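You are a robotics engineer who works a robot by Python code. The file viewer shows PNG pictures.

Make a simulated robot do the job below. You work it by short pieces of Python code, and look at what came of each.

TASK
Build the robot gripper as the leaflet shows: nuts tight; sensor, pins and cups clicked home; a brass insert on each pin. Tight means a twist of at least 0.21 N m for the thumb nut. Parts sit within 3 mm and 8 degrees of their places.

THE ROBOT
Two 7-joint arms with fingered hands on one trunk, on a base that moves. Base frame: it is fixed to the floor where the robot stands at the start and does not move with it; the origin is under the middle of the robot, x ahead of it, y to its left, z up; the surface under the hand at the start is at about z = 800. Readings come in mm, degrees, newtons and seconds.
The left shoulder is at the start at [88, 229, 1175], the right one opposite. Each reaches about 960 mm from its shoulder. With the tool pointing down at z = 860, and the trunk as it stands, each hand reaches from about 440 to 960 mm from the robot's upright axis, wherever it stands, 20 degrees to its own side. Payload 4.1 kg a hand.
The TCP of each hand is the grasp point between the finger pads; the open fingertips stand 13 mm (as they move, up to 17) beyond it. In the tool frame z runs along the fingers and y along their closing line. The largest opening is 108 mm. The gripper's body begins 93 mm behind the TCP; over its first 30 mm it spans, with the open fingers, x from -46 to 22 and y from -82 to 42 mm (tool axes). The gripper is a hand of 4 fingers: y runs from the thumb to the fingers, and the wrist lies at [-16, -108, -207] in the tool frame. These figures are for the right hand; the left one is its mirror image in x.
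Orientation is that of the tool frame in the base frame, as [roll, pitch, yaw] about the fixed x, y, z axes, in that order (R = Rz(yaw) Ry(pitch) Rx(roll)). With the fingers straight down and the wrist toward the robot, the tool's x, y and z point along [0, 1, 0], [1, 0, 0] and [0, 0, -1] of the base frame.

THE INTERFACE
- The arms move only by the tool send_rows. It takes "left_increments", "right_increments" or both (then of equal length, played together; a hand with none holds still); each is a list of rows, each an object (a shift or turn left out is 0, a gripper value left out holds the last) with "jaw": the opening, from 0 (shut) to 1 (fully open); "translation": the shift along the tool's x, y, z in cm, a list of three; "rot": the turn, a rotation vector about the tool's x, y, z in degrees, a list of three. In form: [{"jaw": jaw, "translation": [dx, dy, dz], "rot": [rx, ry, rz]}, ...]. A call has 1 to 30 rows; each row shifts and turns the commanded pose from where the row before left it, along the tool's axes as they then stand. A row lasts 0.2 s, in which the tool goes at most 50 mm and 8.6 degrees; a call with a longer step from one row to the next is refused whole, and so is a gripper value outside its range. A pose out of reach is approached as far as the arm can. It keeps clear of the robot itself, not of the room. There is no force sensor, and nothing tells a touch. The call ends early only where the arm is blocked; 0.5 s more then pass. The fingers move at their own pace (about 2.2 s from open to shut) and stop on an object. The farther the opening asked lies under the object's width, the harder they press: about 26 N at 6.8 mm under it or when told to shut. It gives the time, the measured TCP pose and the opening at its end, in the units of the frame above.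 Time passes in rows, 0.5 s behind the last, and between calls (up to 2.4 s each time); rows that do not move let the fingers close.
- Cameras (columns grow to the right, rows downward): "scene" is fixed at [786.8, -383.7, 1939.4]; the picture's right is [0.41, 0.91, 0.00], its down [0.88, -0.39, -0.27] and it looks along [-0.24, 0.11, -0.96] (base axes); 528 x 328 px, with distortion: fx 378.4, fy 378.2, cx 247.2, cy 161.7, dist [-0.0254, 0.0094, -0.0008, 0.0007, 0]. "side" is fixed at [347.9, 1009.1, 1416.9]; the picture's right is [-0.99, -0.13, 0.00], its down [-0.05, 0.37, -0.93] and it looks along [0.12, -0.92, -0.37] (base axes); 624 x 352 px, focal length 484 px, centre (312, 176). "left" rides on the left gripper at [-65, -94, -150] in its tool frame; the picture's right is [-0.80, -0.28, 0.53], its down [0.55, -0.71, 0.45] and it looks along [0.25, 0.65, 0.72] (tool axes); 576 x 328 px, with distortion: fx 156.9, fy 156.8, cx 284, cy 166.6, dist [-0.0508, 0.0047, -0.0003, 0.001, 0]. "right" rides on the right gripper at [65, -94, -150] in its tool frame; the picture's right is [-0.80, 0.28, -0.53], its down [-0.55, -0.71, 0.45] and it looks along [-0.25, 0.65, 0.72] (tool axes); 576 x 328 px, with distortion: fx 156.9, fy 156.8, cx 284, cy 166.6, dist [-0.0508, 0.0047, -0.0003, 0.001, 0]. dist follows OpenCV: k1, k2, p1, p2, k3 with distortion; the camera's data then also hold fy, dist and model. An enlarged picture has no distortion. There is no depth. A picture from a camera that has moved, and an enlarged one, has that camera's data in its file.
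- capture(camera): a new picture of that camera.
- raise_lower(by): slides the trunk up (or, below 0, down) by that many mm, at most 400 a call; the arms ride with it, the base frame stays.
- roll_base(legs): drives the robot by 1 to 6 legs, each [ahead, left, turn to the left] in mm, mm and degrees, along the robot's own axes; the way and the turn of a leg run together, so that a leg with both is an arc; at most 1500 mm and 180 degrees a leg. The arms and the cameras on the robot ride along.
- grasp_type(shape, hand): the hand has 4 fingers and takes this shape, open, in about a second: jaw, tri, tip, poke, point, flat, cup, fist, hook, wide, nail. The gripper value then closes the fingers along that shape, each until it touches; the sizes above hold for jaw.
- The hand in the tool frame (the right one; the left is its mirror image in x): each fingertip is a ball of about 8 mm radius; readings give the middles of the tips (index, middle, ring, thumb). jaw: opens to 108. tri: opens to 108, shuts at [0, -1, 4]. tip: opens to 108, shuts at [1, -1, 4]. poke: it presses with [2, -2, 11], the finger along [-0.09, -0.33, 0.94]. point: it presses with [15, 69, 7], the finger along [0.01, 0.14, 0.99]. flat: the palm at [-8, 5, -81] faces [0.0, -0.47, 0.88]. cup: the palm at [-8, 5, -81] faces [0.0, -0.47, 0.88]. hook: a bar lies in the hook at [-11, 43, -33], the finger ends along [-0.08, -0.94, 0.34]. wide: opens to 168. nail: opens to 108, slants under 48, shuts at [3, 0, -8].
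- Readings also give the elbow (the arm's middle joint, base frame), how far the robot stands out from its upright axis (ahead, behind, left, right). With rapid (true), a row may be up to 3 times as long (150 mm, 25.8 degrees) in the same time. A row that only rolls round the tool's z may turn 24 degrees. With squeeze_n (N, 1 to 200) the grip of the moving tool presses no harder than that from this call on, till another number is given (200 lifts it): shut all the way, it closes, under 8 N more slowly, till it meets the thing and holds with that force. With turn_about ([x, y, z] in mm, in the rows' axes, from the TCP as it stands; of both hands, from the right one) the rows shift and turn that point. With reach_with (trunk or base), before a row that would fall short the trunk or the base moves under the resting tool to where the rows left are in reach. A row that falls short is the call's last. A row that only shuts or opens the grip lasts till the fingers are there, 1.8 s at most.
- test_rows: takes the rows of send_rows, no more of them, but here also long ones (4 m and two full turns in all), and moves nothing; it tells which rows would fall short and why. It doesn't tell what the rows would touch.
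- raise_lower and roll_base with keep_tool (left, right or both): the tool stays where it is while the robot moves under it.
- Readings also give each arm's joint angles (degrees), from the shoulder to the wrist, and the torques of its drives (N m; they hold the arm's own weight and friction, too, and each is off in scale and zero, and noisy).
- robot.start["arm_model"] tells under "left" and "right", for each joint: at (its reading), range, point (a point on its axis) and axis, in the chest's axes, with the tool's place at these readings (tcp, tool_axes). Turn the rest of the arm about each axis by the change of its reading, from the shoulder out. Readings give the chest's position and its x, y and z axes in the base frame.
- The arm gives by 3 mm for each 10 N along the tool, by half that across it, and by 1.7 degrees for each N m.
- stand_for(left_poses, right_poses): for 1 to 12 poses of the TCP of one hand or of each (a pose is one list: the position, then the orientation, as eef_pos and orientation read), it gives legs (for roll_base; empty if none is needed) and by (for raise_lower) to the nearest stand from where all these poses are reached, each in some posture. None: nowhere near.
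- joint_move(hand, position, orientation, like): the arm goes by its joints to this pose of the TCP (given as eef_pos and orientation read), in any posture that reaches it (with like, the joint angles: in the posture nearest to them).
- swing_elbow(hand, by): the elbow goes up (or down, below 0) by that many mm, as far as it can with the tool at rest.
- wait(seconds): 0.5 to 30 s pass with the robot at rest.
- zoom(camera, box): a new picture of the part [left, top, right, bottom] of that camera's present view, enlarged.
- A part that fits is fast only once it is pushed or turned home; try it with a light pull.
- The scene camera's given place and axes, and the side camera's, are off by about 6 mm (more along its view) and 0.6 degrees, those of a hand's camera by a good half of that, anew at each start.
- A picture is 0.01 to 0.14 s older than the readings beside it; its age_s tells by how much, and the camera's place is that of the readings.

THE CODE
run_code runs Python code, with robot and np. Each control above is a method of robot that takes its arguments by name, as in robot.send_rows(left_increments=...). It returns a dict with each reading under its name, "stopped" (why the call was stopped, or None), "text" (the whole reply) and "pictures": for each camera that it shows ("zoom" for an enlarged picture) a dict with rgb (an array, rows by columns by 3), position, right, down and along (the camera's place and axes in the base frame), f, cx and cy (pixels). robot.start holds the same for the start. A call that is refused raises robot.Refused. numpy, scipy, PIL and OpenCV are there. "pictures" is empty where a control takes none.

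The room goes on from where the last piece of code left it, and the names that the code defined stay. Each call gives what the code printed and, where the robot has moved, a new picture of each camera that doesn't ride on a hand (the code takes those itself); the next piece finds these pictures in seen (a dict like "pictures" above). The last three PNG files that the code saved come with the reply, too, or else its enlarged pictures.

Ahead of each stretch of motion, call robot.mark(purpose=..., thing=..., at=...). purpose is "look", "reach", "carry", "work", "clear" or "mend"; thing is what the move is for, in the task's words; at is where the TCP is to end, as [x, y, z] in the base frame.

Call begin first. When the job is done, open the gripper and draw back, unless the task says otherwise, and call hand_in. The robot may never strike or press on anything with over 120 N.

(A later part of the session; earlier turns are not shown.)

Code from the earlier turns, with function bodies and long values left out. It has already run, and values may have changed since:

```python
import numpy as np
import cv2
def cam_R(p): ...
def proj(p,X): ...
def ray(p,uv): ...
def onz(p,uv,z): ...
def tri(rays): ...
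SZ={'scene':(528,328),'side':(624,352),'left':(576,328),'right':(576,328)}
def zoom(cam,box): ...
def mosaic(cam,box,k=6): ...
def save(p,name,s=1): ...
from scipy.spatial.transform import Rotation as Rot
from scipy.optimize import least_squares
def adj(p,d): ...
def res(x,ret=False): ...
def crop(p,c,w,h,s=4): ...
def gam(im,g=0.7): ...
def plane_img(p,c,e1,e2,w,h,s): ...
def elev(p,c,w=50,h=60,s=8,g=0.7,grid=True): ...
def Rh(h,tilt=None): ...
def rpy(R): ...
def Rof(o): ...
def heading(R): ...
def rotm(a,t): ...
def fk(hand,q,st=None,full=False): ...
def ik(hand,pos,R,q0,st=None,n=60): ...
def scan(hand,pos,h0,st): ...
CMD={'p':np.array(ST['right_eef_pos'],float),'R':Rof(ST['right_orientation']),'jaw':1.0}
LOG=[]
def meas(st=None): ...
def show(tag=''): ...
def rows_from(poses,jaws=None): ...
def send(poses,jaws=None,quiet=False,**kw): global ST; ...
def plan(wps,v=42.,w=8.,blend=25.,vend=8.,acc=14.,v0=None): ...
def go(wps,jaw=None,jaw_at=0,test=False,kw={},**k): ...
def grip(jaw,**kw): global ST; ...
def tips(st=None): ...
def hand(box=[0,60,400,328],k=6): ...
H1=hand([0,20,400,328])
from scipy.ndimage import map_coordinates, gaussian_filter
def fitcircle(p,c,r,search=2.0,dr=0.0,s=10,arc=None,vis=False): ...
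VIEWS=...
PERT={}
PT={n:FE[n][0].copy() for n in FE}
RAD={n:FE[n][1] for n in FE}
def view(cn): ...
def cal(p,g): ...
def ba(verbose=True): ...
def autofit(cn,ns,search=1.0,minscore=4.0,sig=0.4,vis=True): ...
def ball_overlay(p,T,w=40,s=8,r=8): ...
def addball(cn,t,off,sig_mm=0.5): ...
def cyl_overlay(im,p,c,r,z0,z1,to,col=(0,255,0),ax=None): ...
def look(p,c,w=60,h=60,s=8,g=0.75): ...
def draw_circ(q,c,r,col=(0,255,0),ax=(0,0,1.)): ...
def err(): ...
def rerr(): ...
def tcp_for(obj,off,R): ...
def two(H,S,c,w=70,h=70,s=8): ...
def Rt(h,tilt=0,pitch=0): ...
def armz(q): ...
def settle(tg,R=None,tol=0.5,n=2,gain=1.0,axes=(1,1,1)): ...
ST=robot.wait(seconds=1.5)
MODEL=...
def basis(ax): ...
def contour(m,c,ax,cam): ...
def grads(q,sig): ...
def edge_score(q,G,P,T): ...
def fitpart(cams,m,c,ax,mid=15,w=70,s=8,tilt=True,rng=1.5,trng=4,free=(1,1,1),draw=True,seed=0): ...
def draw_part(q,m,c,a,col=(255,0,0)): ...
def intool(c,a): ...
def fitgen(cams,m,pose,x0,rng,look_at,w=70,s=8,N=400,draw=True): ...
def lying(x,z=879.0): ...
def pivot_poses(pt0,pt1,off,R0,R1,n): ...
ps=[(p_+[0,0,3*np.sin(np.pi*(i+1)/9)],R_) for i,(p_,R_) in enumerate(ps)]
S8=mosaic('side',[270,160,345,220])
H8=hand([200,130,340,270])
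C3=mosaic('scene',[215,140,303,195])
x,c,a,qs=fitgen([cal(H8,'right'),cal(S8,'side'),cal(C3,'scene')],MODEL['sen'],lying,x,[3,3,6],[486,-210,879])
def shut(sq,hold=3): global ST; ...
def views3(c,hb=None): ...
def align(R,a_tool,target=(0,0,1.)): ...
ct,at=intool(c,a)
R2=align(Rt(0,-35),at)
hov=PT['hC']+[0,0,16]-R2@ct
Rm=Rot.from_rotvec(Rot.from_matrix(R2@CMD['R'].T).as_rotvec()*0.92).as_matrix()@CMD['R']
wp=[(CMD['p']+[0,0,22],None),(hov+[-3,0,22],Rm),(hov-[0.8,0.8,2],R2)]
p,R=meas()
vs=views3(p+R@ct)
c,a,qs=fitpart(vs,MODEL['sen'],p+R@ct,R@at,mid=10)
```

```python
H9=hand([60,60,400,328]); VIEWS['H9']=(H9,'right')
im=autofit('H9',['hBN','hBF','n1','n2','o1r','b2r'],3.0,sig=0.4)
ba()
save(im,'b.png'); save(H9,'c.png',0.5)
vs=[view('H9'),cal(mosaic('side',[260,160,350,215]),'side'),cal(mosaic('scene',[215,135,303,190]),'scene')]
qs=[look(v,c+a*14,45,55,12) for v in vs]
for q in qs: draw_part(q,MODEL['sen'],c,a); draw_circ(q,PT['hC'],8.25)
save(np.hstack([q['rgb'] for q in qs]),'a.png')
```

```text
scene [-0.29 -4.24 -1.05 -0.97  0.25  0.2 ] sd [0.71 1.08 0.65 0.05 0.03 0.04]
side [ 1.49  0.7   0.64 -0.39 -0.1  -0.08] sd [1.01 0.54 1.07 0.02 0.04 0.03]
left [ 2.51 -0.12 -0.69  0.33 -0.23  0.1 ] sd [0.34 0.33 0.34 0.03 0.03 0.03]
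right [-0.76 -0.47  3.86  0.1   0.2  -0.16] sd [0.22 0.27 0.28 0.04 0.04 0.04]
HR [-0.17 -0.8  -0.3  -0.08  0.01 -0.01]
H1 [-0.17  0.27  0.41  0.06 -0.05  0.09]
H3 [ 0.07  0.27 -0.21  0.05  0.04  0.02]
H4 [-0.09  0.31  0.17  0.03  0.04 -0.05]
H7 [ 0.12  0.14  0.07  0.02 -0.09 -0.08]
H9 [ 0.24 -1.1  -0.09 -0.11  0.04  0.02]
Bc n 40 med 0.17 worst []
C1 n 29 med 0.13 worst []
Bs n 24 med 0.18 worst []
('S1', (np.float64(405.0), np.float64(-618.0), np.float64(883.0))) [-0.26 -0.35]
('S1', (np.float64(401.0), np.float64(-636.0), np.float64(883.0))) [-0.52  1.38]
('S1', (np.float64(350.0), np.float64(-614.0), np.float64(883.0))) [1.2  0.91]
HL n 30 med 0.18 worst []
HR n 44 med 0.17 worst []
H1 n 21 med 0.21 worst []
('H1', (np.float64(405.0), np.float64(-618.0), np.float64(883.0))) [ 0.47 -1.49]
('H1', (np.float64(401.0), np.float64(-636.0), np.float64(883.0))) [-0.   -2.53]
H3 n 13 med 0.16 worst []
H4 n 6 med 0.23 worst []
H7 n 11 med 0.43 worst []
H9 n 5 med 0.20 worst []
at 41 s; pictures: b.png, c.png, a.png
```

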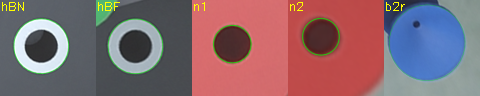

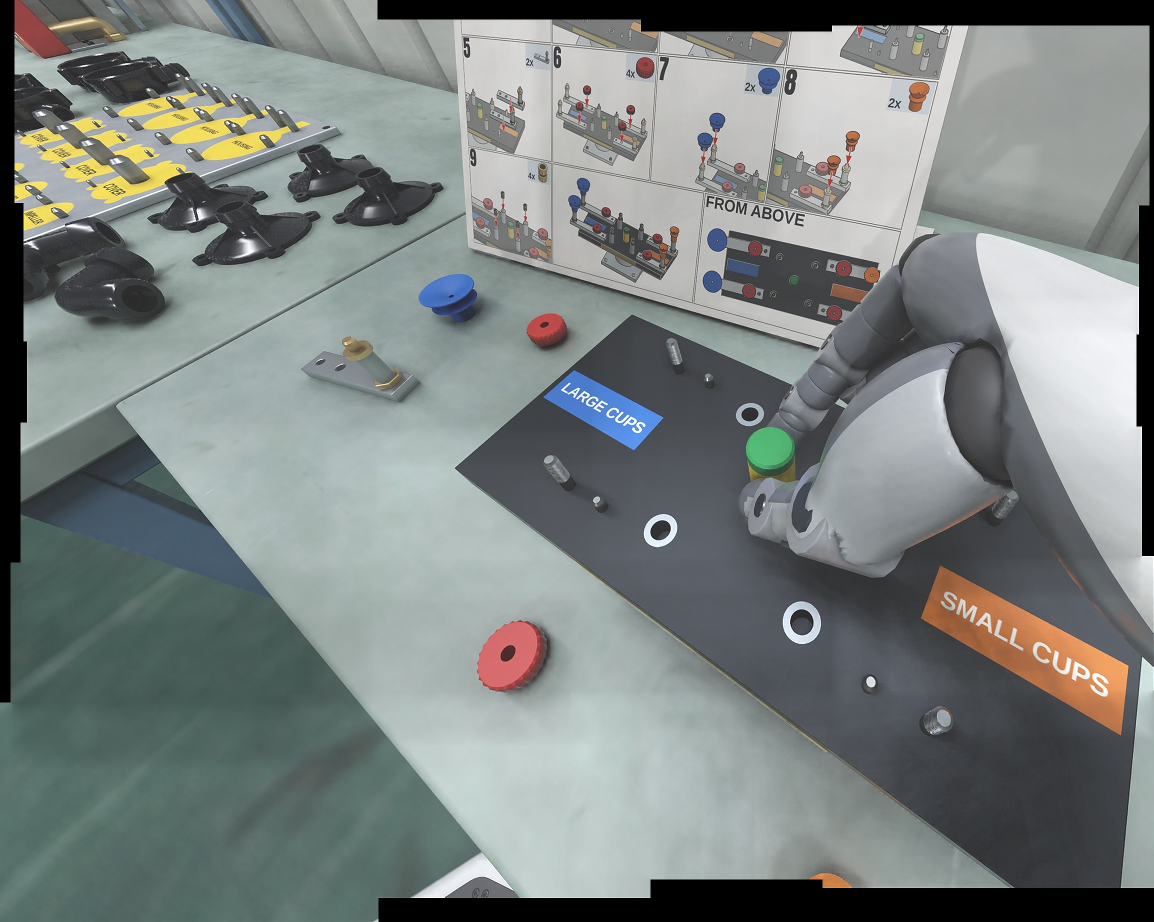

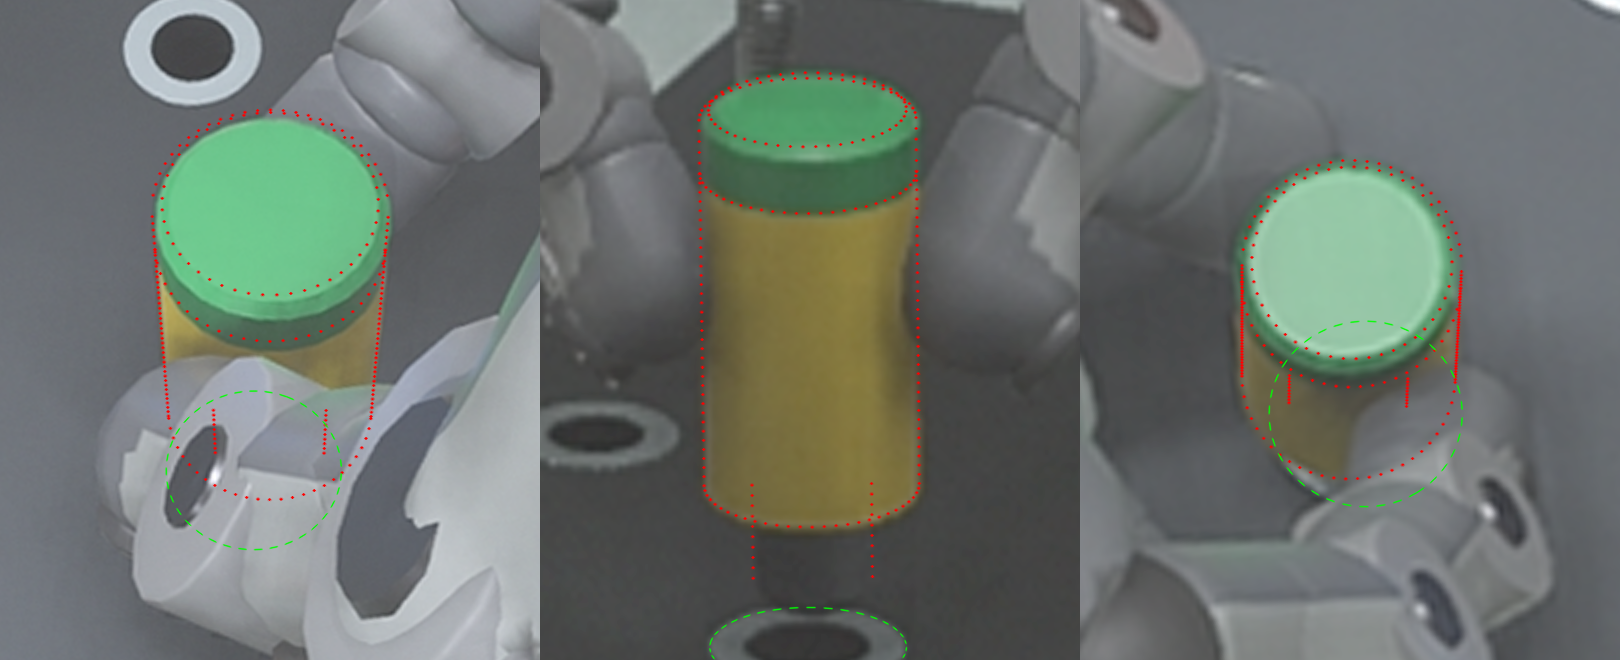

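```python
PS=np.array([.45,.45,.45,.08,.08,.08]); ba(False)
MODEL['sen']=dict(seg=[(0,9,28,9),(28,9,32.2,9),(-8.5,5,0,5)],circ=[(0,9,'f'),(28,9,'f'),(33,8.2),(32.2,9,'b')])
U=(PT['hBN']+PT['hBF']-PT['hON']-PT['hOF']); U[2]=0; U/=np.linalg.norm(U); Vv_=np.array([U[1],-U[0],0]); PC=np.mean([PT[n] for n in ('hC','hBN','hBF','hON','hOF')],0)
print(PC,np.degrees(np.arctan2(U[1],U[0])))
for n in ('hC','hBN','hBF','hON','hOF','sBN','sBF','sON','sOF','dBN','dBF','dON','dOF','cBN','cBF','cON','cOF'): d=PT[n]-PC; print(n,np.array([d@U,d@Vv_,d[2]]))
def PL(u,v,z=0): return PC+U*u+Vv_*v+np.array([0,0,z])
for cn in ('Bc','HR','HL'):
    im=plane_img(view(cn),PC,U,-Vv_,300,140,10).astype(float)
    def edges(prof,n):
        g=np.linalg.norm(np.gradient(gaussian_filter(prof,(1.5,0)),axis=0),axis=1); L=len(g); out=[]
        for i in np.argsort(-g):
            if all(abs(i-j)>25 for j in out): out.append(i)
            if len(out)==n: break
        res=[]
        for i in sorted(out):
            w=g[max(0,i-6):i+7]**2; res.append((w@np.arange(max(0,i-6),max(0,i-6)+len(w))/w.sum()+.5)/10-L/20)
        return np.array(res)
    print(cn,'u',edges(im[700-95:700-70].mean(0),6),'v blue',edges(im[:,1500+1300:1500+1330].mean(1),4),'v or',edges(im[:,1500-1350:1500-1335].mean(1),4))
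```

```text
[ 519.32 -216.94  870.05] 74.96575466021646
hC [ 0.01 -0.01 -0.02]
hBN [ 34.64 -34.66  -0.  ]
hBF [34.64 34.67 -0.  ]
hON [-34.64 -34.62   0.01]
hOF [-34.66  34.63   0.01]
sBN [ 84.91 -39.98  23.44]
sBF [84.86 39.92 23.45]
sON [-85.06 -39.91  23.45]
sOF [-85.07  39.84  23.45]
dBN [ 63.86 -39.95   7.86]
dBF [63.89 40.02  7.56]
dON [-64.13 -39.99   7.41]
dOF [-64.1   39.98   7.44]
cBN [141.48 -61.68  -0.05]
cBF [141.51  61.9   -0.05]
cON [-141.68  -61.74   -0.05]
cOF [-141.54   61.41   -0.05]
Bc u [-142.06 -137.98  -71.92   71.97  138.04  141.91] v blue [-10.97   2.94  11.1   61.89] v or [-65.22 -10.9   11.11  61.99]
HR u [-141.49 -137.92  -71.79   72.11  138.12  141.47] v blue [-61.81   2.78  10.96  62.99] v or [-61.76 -11.09  11.02  63.42]
HL u [-141.69 -138.06  -71.93   71.92  137.96  141.79] v blue [-61.96   2.89  11.04  61.89] v or [-61.79 -11.08  11.08  61.97]
at 41 s; pictures: none, as the robot has not moved
```

```python
SEAT={'hC':PL(0,0),'hBN':PL(34.65,-34.65),'hBF':PL(34.65,34.65),'hON':PL(-34.65,-34.65),'hOF':PL(-34.65,34.65),
      'sBN':PL(85,-40),'sBF':PL(85,40),'sON':PL(-85,-40),'sOF':PL(-85,40),'dBN':PL(64,-40),'dBF':PL(64,40),'dON':PL(-64,-40),'dOF':PL(-64,40)}
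def line_pts(a,b,step=2.5):
    L=np.linalg.norm(b-a); n=int(L/step); t=(np.arange(n)+.5)/n
    t=t[(t*L>1.5)&((1-t)*L>1.5)]; return a+(b-a)*t[:,None],np.tile((b-a)/L,(len(t),1))
def circ_pts(c,r,n=32):
    th=np.linspace(0,2*np.pi,n,endpoint=False); return c+r*np.c_[np.cos(th),np.sin(th),0*th],np.c_[-np.sin(th),np.cos(th),0*th]
RINGS={'hC':8.25,'hBN':7.25,'hBF':7.25,'hON':7.25,'hOF':7.25}
EXTRA={}
def plate_map():
    E=[]
    def poly(P,st): 
        for i in range(len(P)): E.append(line_pts(P[i],P[(i+1)%len(P)],st))
    poly([PL(141.7,61.85),PL(-141.7,61.85),PL(-141.7,-61.85),PL(141.7,-61.85)],5)
    for sg in (-1,1): poly([PL(sg*72,11),PL(sg*138,11),PL(sg*138,-11),PL(sg*72,-11)],2)
    for n,r in RINGS.items(): E.append(circ_pts(SEAT[n],r))
    for n,(c,r) in EXTRA.items(): E.append(circ_pts(c,r,24))
    return np.vstack([e[0] for e in E]),np.vstack([e[1] for e in E])
def find_edges(p,f,P,T,rpx,thr=2.0):
    uv=proj(p,P); t=proj(p,P+T*0.1)-uv; t/=np.linalg.norm(t,axis=1)[:,None]; n=np.c_[-t[:,1],t[:,0]]
    k=np.arange(-rpx-1,rpx+1.01,0.5); prof=0; 
    for o in (-2,0,2):
        G=(uv[:,None]+n[:,None]*k[None,:,None]+t[:,None]*o).astype(np.float32)
        prof=prof+cv2.remap(f,G[...,0],G[...,1],cv2.INTER_LINEAR,borderMode=cv2.BORDER_REPLICATE)/3
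    g=np.linalg.norm(prof[:,2:]-prof[:,:-2],axis=2); kk=k[1:-1]; i=g.argmax(1); ii=np.clip(i,1,len(kk)-2); r=np.arange(len(P))
    a,b,c=g[r,ii-1],g[r,ii],g[r,ii+1]; d=kk[ii]+0.5*np.clip(0.5*(a-c)/(a-2*b+c-1e-9),-1,1)
    H,W=f.shape[:2]; ok=(b>thr)&(i==ii)&(uv[:,0]>rpx)&(uv[:,0]<W-rpx)&(uv[:,1]>rpx)&(uv[:,1]<H-rpx)&((P-p['position'])@p['along']>20)&(prof.sum(2).min(1)>60)
    return ok,uv+n*d[:,None],n
def localize(p,emap=None,verbose=True,ps=None):
    P,T=emap or plate_map(); f=cv2.GaussianBlur(np.sqrt(p['rgb'].astype(np.float32)+5)*8,(0,0),1.0); d=np.zeros(6); lite={k:v for k,v in p.items() if k!='rgb'}
    ps=PS*1.3 if ps is None else ps
    for rpx,fs in ((14,3.),(6,1.2),(3,0.7)):
        q=adj(lite,d); ok,m,n=find_edges(q,f,P,T,rpx)
        def rs(x): return np.r_[((proj(adj(lite,x),P[ok])-m[ok])*n[ok]).sum(1),x/ps*fs*0.7]
        def rho(z):
            out=np.array([np.log1p(z),1/(1+z),-1/(1+z)**2]); out[:,-6:]=np.array([z[-6:],np.ones(6),np.zeros(6)]); return out
        d=least_squares(rs,d,loss=rho,f_scale=fs).x
    e=rs(d)[:-6]
    if verbose: print('  loc',d,'n',int((np.abs(e)<1.2).sum()),'/',len(e),'med %.2f'%np.median(np.abs(e)))
    q=adj(p,d); q['d']=d; return q
for cn in ('H3','H4','H7','H9'): print(cn,PERT[cn]); localize(cal(VIEWS[cn][0],'right'))
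localize(view('Bc')); localize(view('Bs'))
vs[0]=localize(cal(H9,'right'))
c,a,qs=fitpart(vs,MODEL['sen'],c,a,mid=15,w=55,s=10); print(c,a,'stub off',c-a*10-SEAT['hC'])
for q in qs: draw_circ(q,SEAT['hC'],8.25)
save(np.hstack([q['rgb'] for q in qs]),'a.png')
```

```text
H3 [ 0.05  0.3  -0.25  0.06  0.05  0.01]
  loc [-0.09  0.25 -0.32  0.07  0.02  0.02] n 394 / 424 med 0.31
H4 [-0.16  0.54  0.31  0.03  0.03 -0.04]
  loc [ 0.16  0.39  0.2   0.05  0.1  -0.08] n 150 / 158 med 0.35
H7 [ 0.22  0.23  0.1   0.02 -0.08 -0.09]
  loc [-0.06  0.34 -0.06 -0.02 -0.16 -0.08] n 225 / 240 med 0.35
H9 [ 0.29 -1.2  -0.12 -0.08  0.05  0.02]
  loc [ 0.76 -1.2  -0.19 -0.09  0.15 -0.02] n 341 / 362 med 0.25
  loc [ 0.13  0.7   0.52 -0.03  0.01 -0.01] n 478 / 478 med 0.18
  loc [ 0.46  0.09 -0.24 -0.    0.02 -0.01] n 372 / 414 med 0.30
  loc [ 0.76 -1.2  -0.19 -0.09  0.15 -0.02] n 341 / 362 med 0.25
[ 519.21 -218.92  884.79] [ 0. -0.  1.] stub off [-0.11 -1.96  4.73]
at 41 s; pictures: a.png
```

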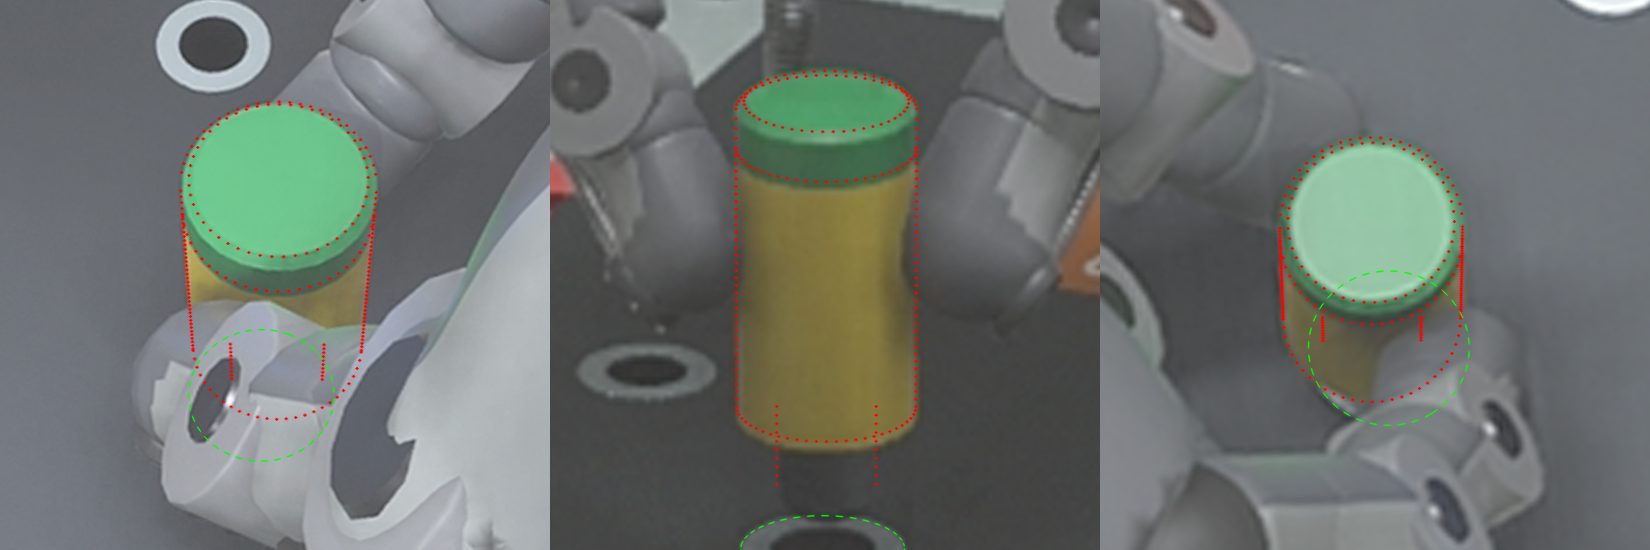

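```python
def views3(c,big=True):
    c=np.asarray(c,float); out=[]
    for cam in ('right','side','scene'):
        base=robot.capture(camera=cam)['pictures'][cam]; u,v=proj(cal(base,cam),c); W,H=SZ[cam]
        if cam=='right': box=[100,110,370,328] if big else [u-60,v-50,u+60,v+50]
        else: box=[u-W/12,v-H/12,u+W/12,v+H/12]
        box=[max(0,box[0]),max(0,box[1]),min(W,box[2]),min(H,box[3])]
        m=cal(mosaic(cam,box),cam)
        out.append(localize(m) if cam=='right' and big else m)
    return out
def nudge(d,n=1,**kw): return send([(CMD['p']+np.array(d,float)*(i+1)/n,CMD['R']) for i in range(n)],**kw)
nudge([0.1,1.9,-2.2])
vs=views3(c); c,a,qs=fitpart(vs,MODEL['sen'],c+[0.1,1.9,-2.2],a,mid=15,w=60,s=9); print(c,a,'stub off',c-a*10-SEAT['hC'])
for q in qs: draw_circ(q,SEAT['hC'],8.25)
save(np.hstack([q['rgb'] for q in qs]),'a.png')
```

```text
t 41.7 pos [ 520.7 -219.   903. ] h -0.2 err [-0.12  0.19  1.11] rerr [-0.24 -0.11 -0.16] w 14.8 stopped None
  loc [ 0.55 -1.26  0.36 -0.15  0.16  0.04] n 303 / 316 med 0.30
[ 519.64 -217.7   882.54] [-0. -0.  1.] stub off [ 0.33 -0.73  2.49]
at 42 s; pictures: scene, side, a.png
```

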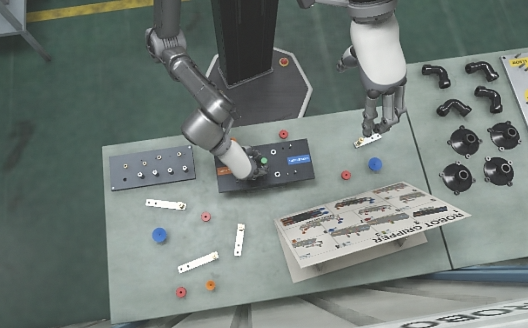

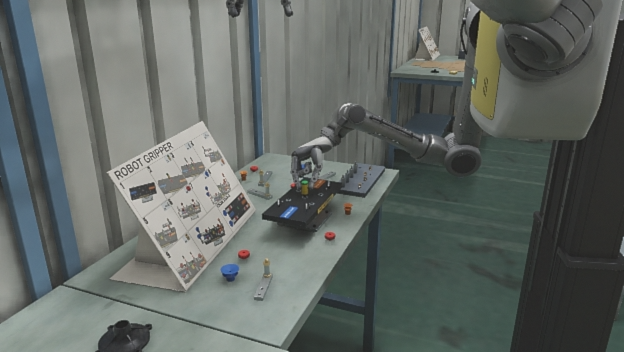

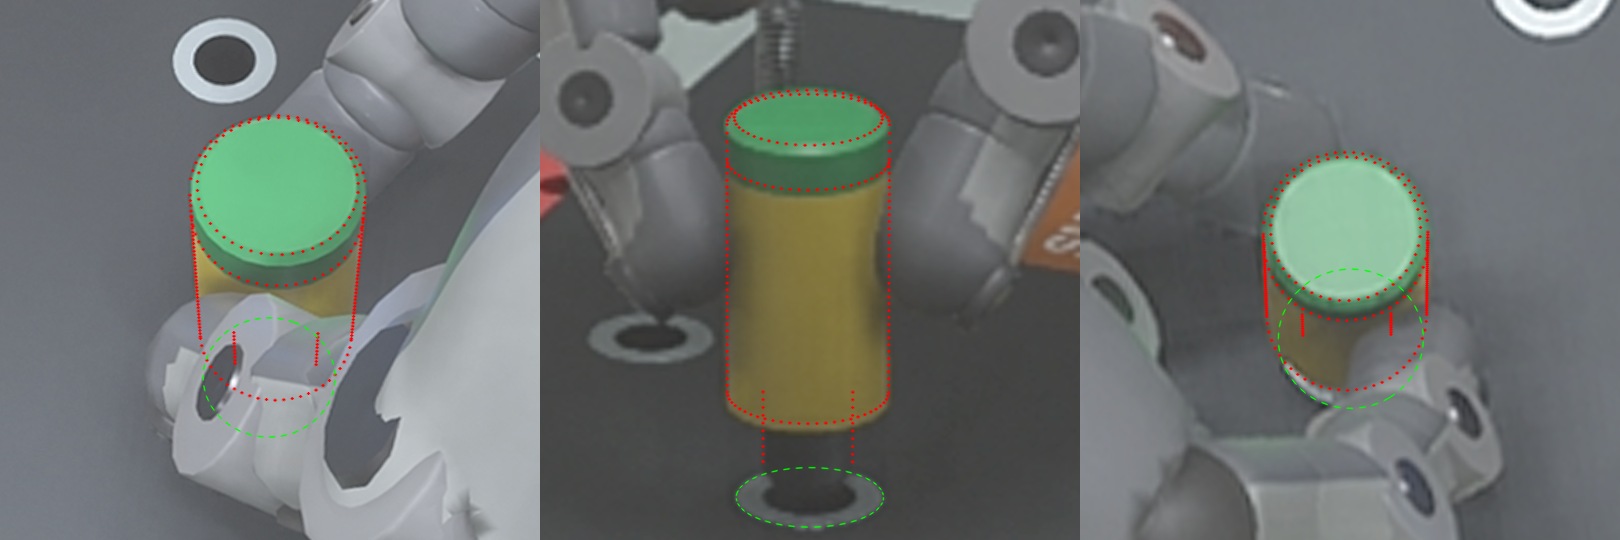

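```python
MODEL['sen']=dict(seg=[(0,9,28.2,9),(28.2,9,33,9),(-8.5,4.9,0,4.9)],circ=[(0,9,'f'),(28.2,9,'f'),(33.8,8.2),(33,9,'b')])
robot.mark(purpose="work",thing="sensor",at=[521,-219,890])
p0=CMD['p']+[-0.3,0.8,0]
send([(p0+[0,0,-z],CMD['R']) for z in (0.8,3,5.5,8,10)]); print(ST['right_fingertips'],ST['right_joint torques'])
vs=views3(c); c,a,qs=fitpart(vs,MODEL['sen'],SEAT['hC']+[0,0,3],[0,0,1],mid=15,w=60,s=9,rng=3); print(c-SEAT['hC'],a)
for q in qs: draw_circ(q,SEAT['hC'],8.25)
save(np.hstack([q['rgb'] for q in qs]),'a.png')
```

```text
t 43.0 pos [ 521.4 -217.2  893. ] h -0.2 err [0.88 1.19 1.11] rerr [-0.24 -0.11 -0.16] w 14.8 stopped None
[[1.2, 13.8, 4.4], [-8.7, -3.1, -63.5], [-26.5, -4.6, -69.9], [-0.4, -15.9, 3.8]] [8.35, 3.91, 2.2, 6.92, -0.29, 1.08, -0.04]
  loc [ 0.27  0.83 -0.9  -0.04  0.1  -0.07] n 306 / 326 med 0.33
[0.13 0.16 2.47] [-0.    0.03  1.  ]
at 43 s; pictures: scene, side, a.png
```

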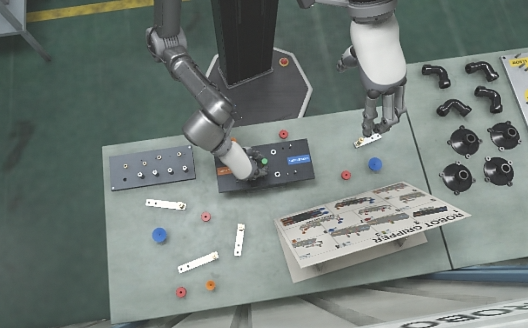

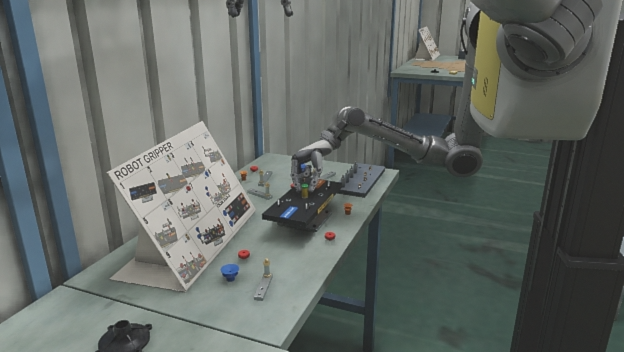

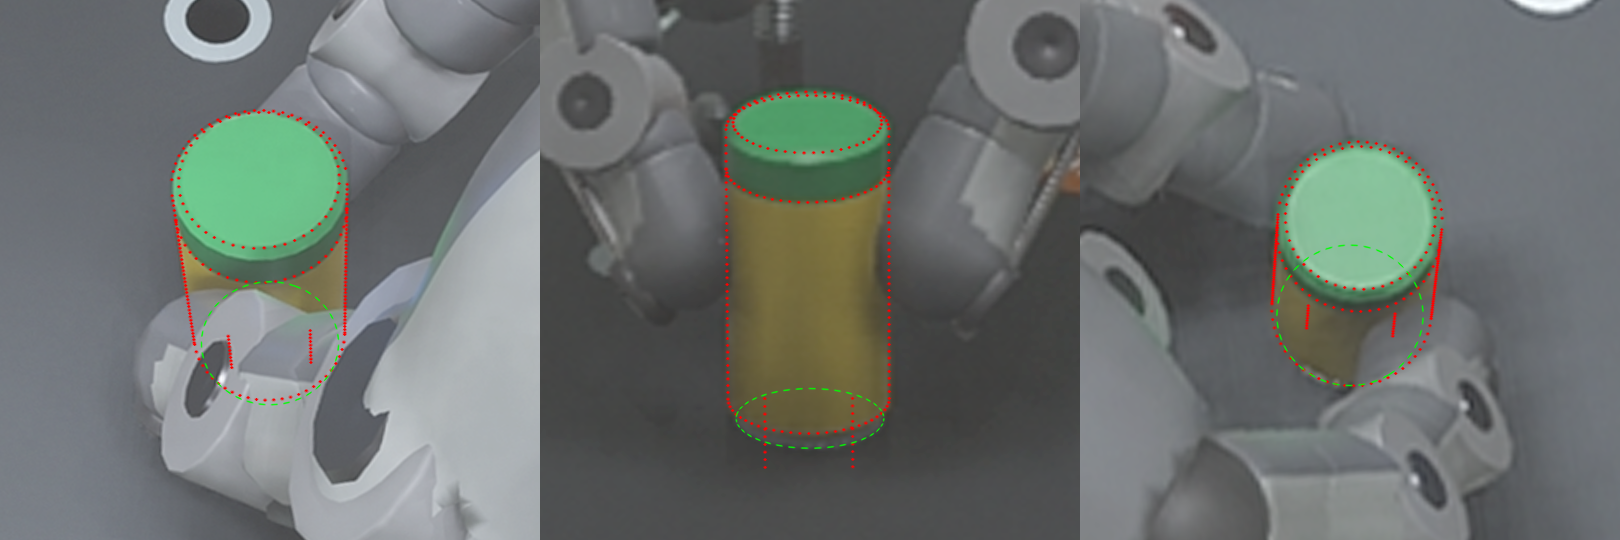

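```python
p0=CMD['p']+[0,-0.7,0]
send([(p0+[0,0,-z],CMD['R']) for z in (1,3,5,7)],squeeze_n=10); print(ST['right_fingertips'],ST['right_joint torques'])
def seatview(name,seat,z=0,mid=15,rng=2.5,w=60,s=9,r=None):
    global vs,c,a
    vs=views3(seat+[0,0,mid]); c,a,qs=fitpart(vs,MODEL[name],seat+[0,0,z],[0,0,1],mid=mid,w=w,s=s,rng=rng); print('  part',c-seat,'tilt',np.degrees(a[:2]))
    if r: 
        for q in qs: draw_circ(q,seat,r)
    save(np.hstack([q['rgb'] for q in qs]),'a.png')
seatview('sen',SEAT['hC'],1)
```

```text
t 44.1 pos [ 521.5 -219.5  890.1] h -0.3 err [ 0.98 -0.41  5.21] rerr [-0.15 -0.44 -0.29] w 14.9 stopped None
[[1.2, 13.8, 4.4], [-8.7, -3.1, -63.5], [-26.8, -5.3, -71.4], [0.5, -14.9, 2.2]] [5.33, 4.39, 1.51, 3.64, -0.78, 0.09, -0.35]
  loc [-0.54  1.03 -0.56 -0.05  0.08  0.05] n 298 / 321 med 0.34
  part [-0.02 -0.08  0.31] tilt [0.39 0.19]
at 44 s; pictures: scene, side, a.png
```

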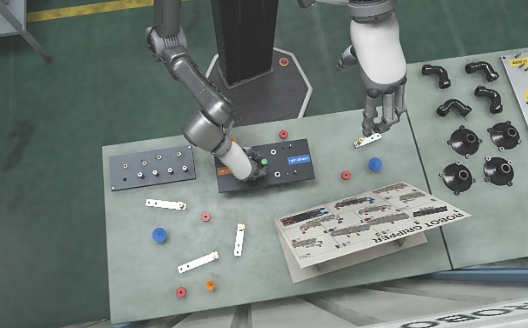

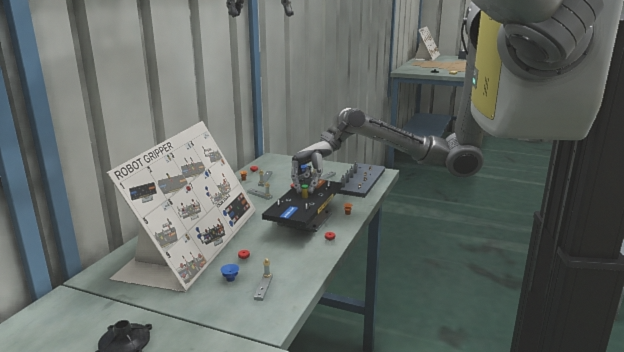

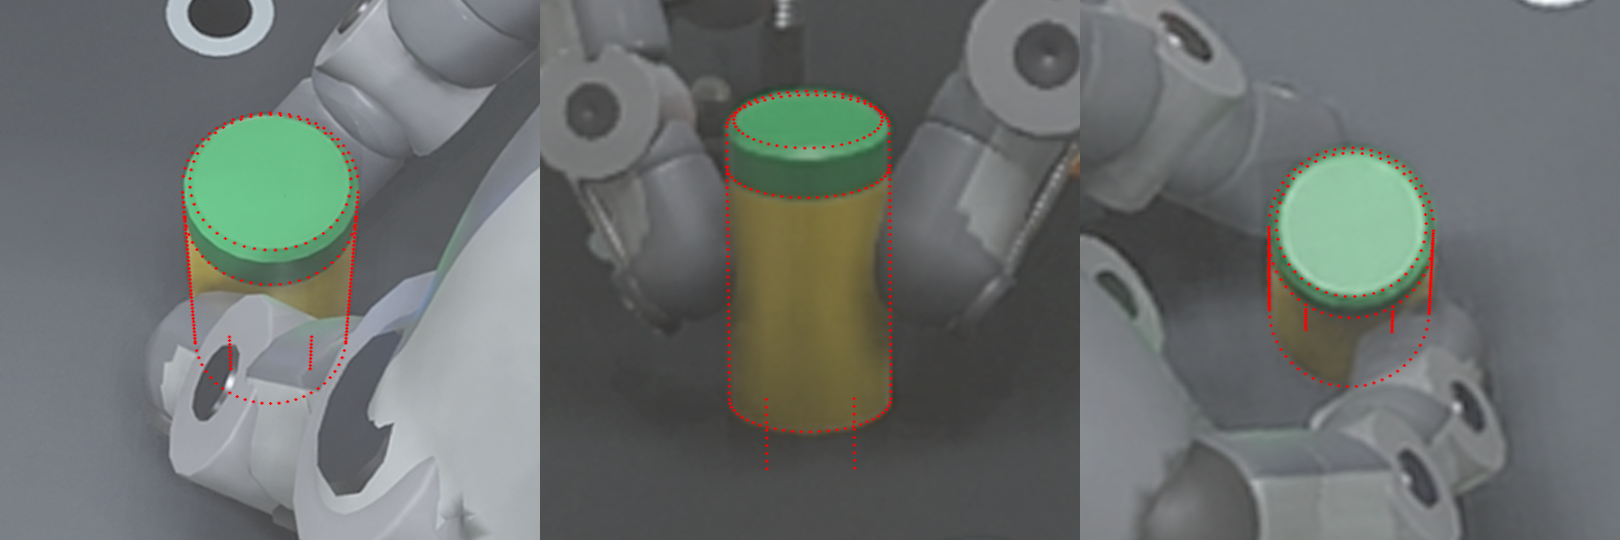

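```python
def force(st,ref):
    p,R,pts,axs=fk('right',st['right_joint angles'],st,True); J=np.cross(axs,p-pts)/1000
    return np.linalg.lstsq(J,np.array(st['right_joint torques'])-np.array(ref['right_joint torques']),rcond=None)[0]
ref=LOG[-2][1]; print('F',force(ST,ref))
nudge([0,0,-3.5],2); print('F',force(ST,ref),ST['right_fingertips'])
nudge([0,0,7],2,squeeze_n=3); print('F',force(ST,ref),ST['right_fingertips'])
nudge([0,0,7],2); print('F',force(ST,ref),ST['right_fingertips'])
seatview('sen',SEAT['hC'],1.5)
```

```text
F [ 0.53 -0.44 -7.58]
 t 44.9 pos [ 521.5 -219.3  887.6] h -0.1 err [ 0.98 -0.21  6.21] rerr [-0.15 -0.52 -0.15] w 15.0 stopped None
F [ -0.59  -1.73 -10.72] [[1.8, 12.3, 4.3], [-8.7, -3.1, -63.5], [-26.8, -5.3, -71.4], [0.5, -14.9, 2.2]]
 t 45.7 pos [ 521.3 -218.1  888.8] h -0.3 err [0.78 0.99 0.41] rerr [-0.24 -0.11 -0.26] w 13.9 stopped None
F [-0.74 -0.39 -1.55] [[0.8, 13.6, 5.5], [-8.7, -3.1, -63.5], [-27.0, -5.4, -70.0], [-0.2, -17.1, 3.3]]
 t 46.5 pos [ 521.2 -218.8  895.1] h -0.1 err [ 0.68  0.29 -0.29] rerr [-0.34 -0.19 -0.12] w 13.9 stopped None
F [ 1.64 -0.09  1.79] [[1.1, 14.5, 4.8], [-9.6, -4.1, -58.7], [-27.8, -5.5, -66.5], [0.2, -15.7, 3.2]]
  loc [ 0.58  0.43 -1.42 -0.06  0.1  -0.02] n 304 / 324 med 0.35
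  part [ 0.06 -0.42  0.31] tilt [-0.3  0.9]
at 47 s; pictures: scene, side, a.png
```

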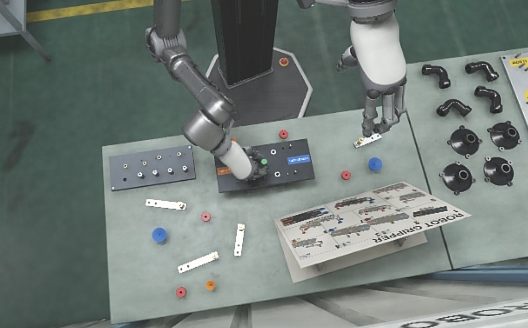

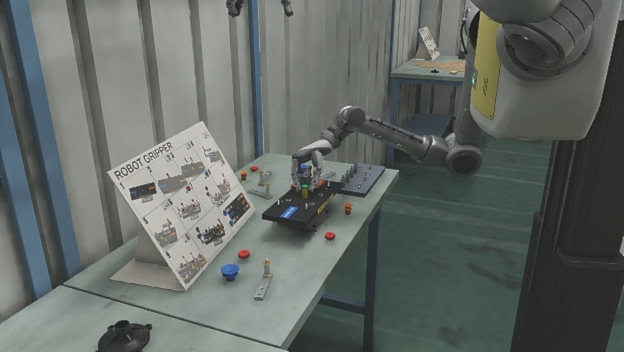

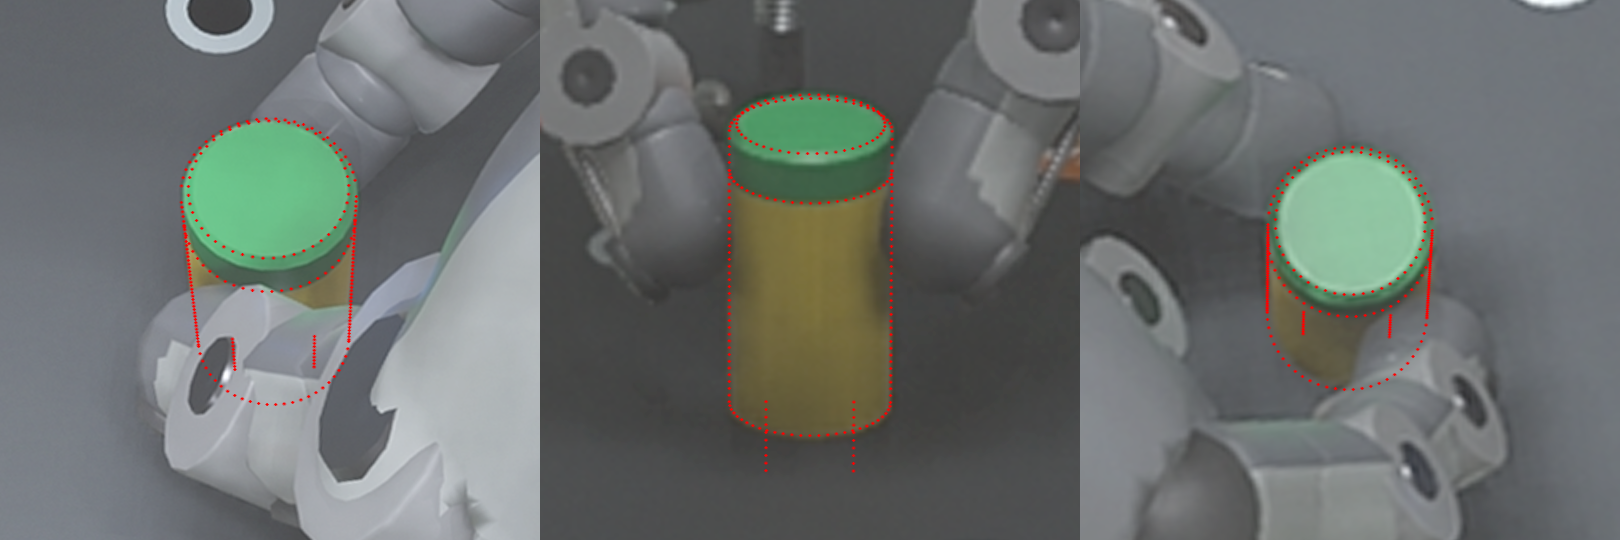

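```python
send([(CMD['p'],CMD['R']),(CMD['p'],CMD['R']),(CMD['p']+[0,0,2],CMD['R']),(CMD['p']+[0,0,4],CMD['R'])],squeeze_n=8); print('F',force(ST,ref),ST['right_fingertips'])
seatview('sen',SEAT['hC'],1.5)
```

```text
t 47.6 pos [ 521.4 -218.7  897.9] h -0.1 err [ 0.88  0.39 -1.49] rerr [-0.34 -0.19 -0.12] w 11.4 stopped None
F [-0.63  1.36  6.56] [[0.9, 13.1, 5.2], [-8.4, -2.4, -62.1], [-27.6, -5.0, -69.5], [0.2, -15.7, 3.2]]
  loc [ 0.15  0.02  0.51 -0.    0.13 -0.01] n 310 / 330 med 0.32
  part [ 0.05 -0.24  0.31] tilt [-0.18  0.56]
at 48 s; pictures: scene, side, a.png
```

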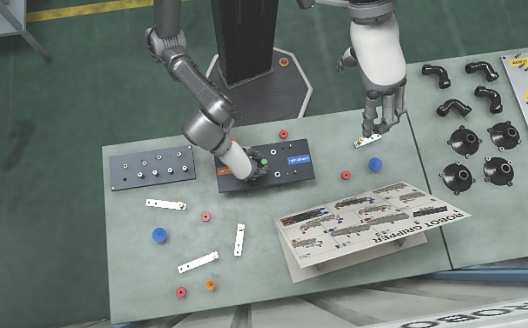

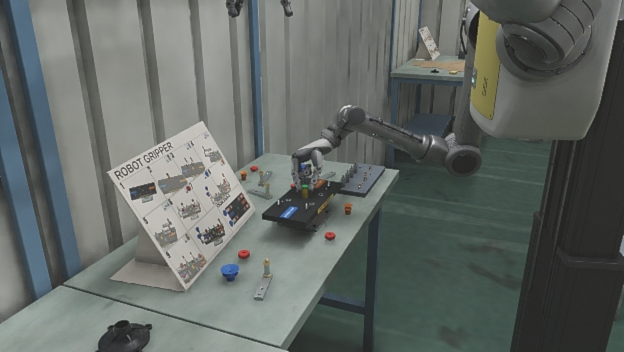

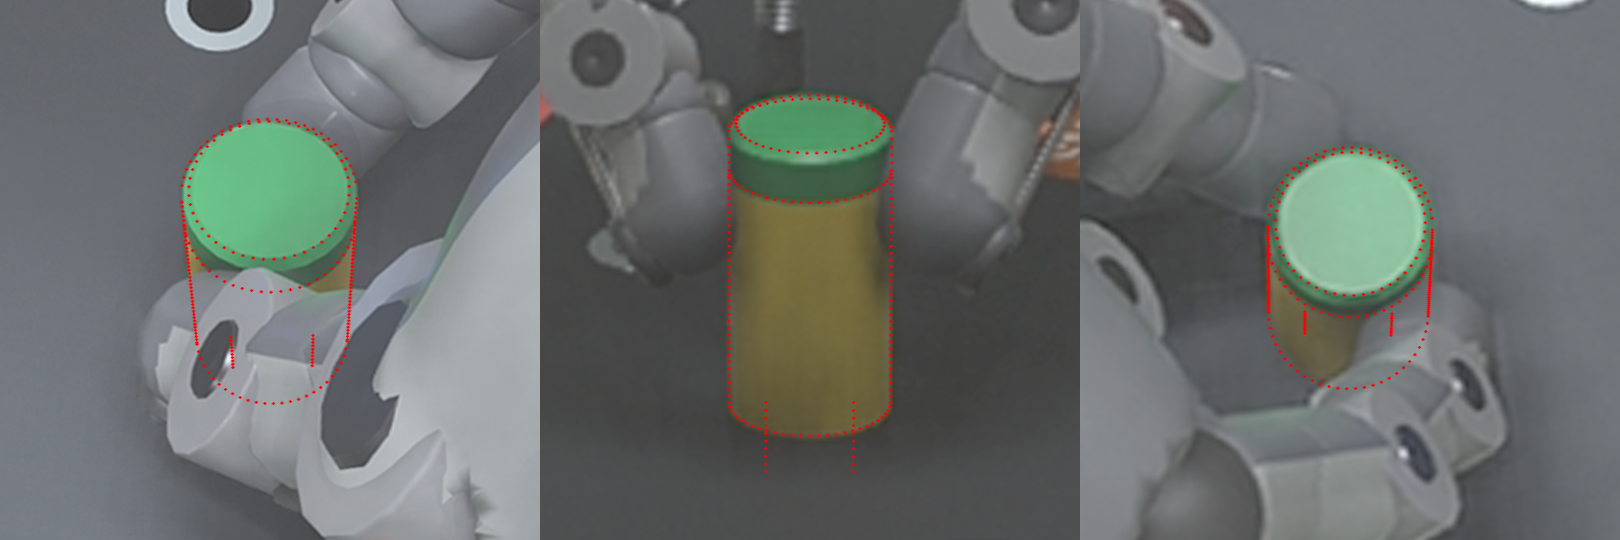

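```python
del RINGS['hC']
# tray map
Cv=view('C1'); TZ=816.1
tc=[onz(Cv,uv,TZ) for uv in ((587,179.5),(613,381),(101,456),(90,252))]
tc[3]=tc[0]+tc[2]-tc[1]
TRAY={n:(PT[n].copy(),RAD[n]) for n in ('i1','i2','i3','i4','p1s','p2s','p3s','p4s')}
def tray_map():
    E=[circ_pts(c,r,40) for c,r in TRAY.values()]+[circ_pts(PT[n],3.4,16) for n in ('L1b',) if n in TABLE]+[circ_pts(*v,32) for v in TABLE.values()]
    return np.vstack([e[0] for e in E]),np.vstack([e[1] for e in E])
TABLE={n:(PT[n].copy(),RAD[n]) for n in ('n1','n2','n3','n4','b1r','b2r','o1r','o2r','L1a','L1b','L2a','L2b','S1a','S1b','S2a','S2b')}
print(PERT['H1']); localize(cal(H1,'right'),tray_map())
def true_pose(q):
    """tool pose from a localized hand picture"""
    p,R=meas(); q0=adj(q,-q['d']); Rc0,Rc=cam_R(q0).T,cam_R(q).T; dR=Rc@Rc0.T
    return q['position']+dR@(p-q0['position']),dR@R
def handloc(emap=None,box=[60,110,370,328],verbose=True):
    q=localize(cal(mosaic('right',box),'right'),emap,verbose); p,R=true_pose(q)
    global TE,TR; TE=p-CMD['p']; TR=R@CMD['R'].T
    if verbose: print('  true',p,'true-cmd',TE,np.degrees(Rot.from_matrix(TR).as_rotvec()))
    return q,p,R
robot.mark(purpose="clear",thing="sensor",at=[515,-228,945])
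grip(0.26,squeeze_n=6)
PINOFF=np.array([0.6,-1.0,4.0]); R=Rh(-15)
tg=tcp_for([*PT['p1s'][:2],837.5],PINOFF,R)
robot.mark(purpose="reach",thing="pin",at=[float(v) for v in tg])
e0=np.array([0.3,0.3,2.0])
go([(CMD['p']+[0,-12,50],None),(tg+[8,25,95],-14),(tg+[0,0,55],-15),(tg+[0,0,14]-e0,-15)],v0=8,vend=6,blend=30)
q,p,R=handloc(tray_map()); print(ST['right_fingertips'],ST['right_elbow'])
qq=look(q,PT['p1s']-[0,0,10],80,80,8); draw_part(qq,MODEL['pin'],PT['p1s']-[0,0,30],[0,0,1]); save(qq,'a.png')
```

```text
[-0.24  0.37  0.4   0.05 -0.05  0.09]
  loc [-0.35  0.41  0.23  0.04 -0.09  0.1 ] n 585 / 638 med 0.53
grip t 49.1 pos [ 521.5 -218.1  901.9] h -0.1 err [0.98 0.99 2.51] rerr [-0.34 -0.19 -0.12] w 29.9 stopped None
  tips [[-0.8, 22.0, 3.9], [-9.2, -3.9, -52.9], [-27.0, -9.2, -60.0], [-0.3, -21.8, 2.9]]
 t 51.7 pos [ 427.8 -436.   853. ] h -14.8 err [ 0.73  0.31 -0.5 ] rerr [-0.2  -0.36  0.2 ] w 29.2 stopped None
  loc [-0.02  0.42 -0.67  0.01  0.06 -0.11] n 357 / 405 med 0.59
  true [ 427.02 -435.64  853.13] true-cmd [-0.05  0.67 -0.37] [-0.09 -0.37  0.14]
[[0.0, 22.3, 3.8], [-10.5, -3.7, -51.0], [-27.0, -9.2, -60.0], [-0.3, -21.8, 2.9]] [-15.6, -394.9, 1000.4]
at 52 s; pictures: scene, side, a.png
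```

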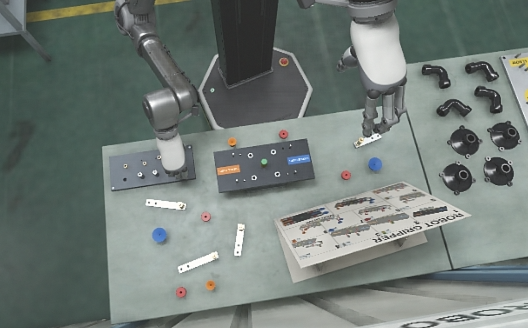

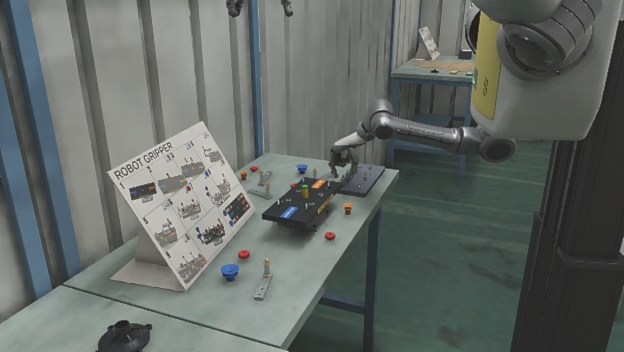

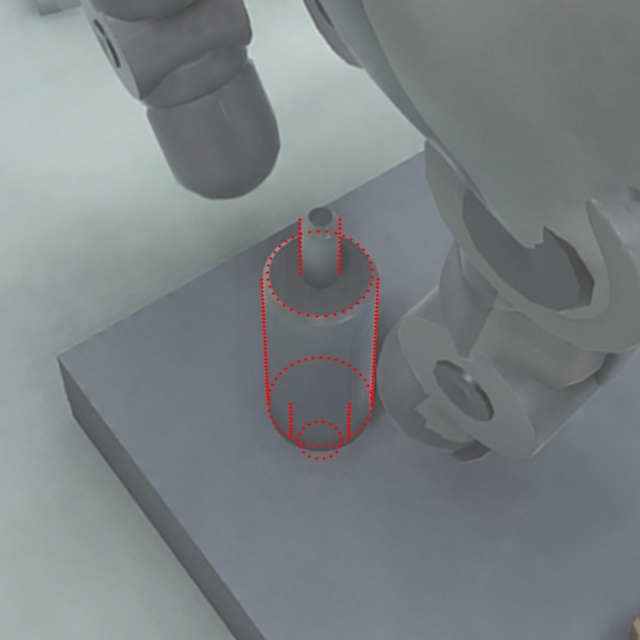

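```python
MODEL['pin']=dict(seg=[(0.7,7,30.2,7),(31,2.35,41,2.35),(-8.5,3.9,0,3.9)],circ=[(0.3,7,'f'),(30.9,6.3),(42.8,1.4)])
def go_true(tg,R,**k):
    k={**dict(v=14,v0=5,vend=4,acc=5),**k}
    return go([(tg-TE,TR.T@R)],**k)
go_true(tg,Rh(-15)); shut(6,3)
PB={n:np.r_[PT[n+'s'][:2],816.0] for n in ('p1','p2','p3','p4')}
def views(c,emap=None,cams=('right','side','scene'),verbose=True):
    c=np.asarray(c,float); out=[]; global TP,TRm
    for cam in cams:
        if cam=='right':
            q,TP,TRm=handloc(emap,verbose=verbose); out.append(q); continue
        base=robot.capture(camera=cam)['pictures'][cam]; u,v=proj(cal(base,cam),c); W,H=SZ[cam]
        box=[u-W/12,v-H/12,u+W/12,v+H/12]; box=[max(0,box[0]),max(0,box[1]),min(W,box[2]),min(H,box[3])]
        out.append(cal(mosaic(cam,box),cam))
    return out
vs=views(PB['p1']+[0,0,20],tray_map(),('right','side'))
c,a,qs=fitpart(vs,MODEL['pin'],PB['p1'],[0,0,1],mid=22,w=64,s=9); print(c-PB['p1'],np.degrees(a[:2]),TRm.T@(c+a*21.5-TP))
save(np.hstack([q['rgb'] for q in qs]),'a.png')
```

```text
t 52.6 pos [ 427.3 -436.3  842.5] h -14.8 err [-0.12  0.39  0.63] rerr [-0.08  0.04  0.34] w 29.2 stopped None
shut t 54.9 pos [ 427.4 -436.3  842.5] h -14.8 err [-0.02  0.39  0.63] rerr [-0.11 -0.06  0.34] w 10.4 stopped None
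  tips [[2.0, 11.1, 3.9], [-9.6, -4.9, -61.7], [-27.5, -5.7, -70.3], [0.4, -15.4, 3.7]]
  loc [ 0.15 -0.12 -0.49  0.17  0.13  0.21] n 170 / 254 med 0.58
  true [ 426.72 -436.11  842.7 ] true-cmd [-0.7   0.58  0.84] [-0.13  0.21  0.46]
[-0.17  0.11  0.22] [-1.    0.91] [ 1.18 -0.98  4.99]
at 55 s; pictures: scene, side, a.png
```

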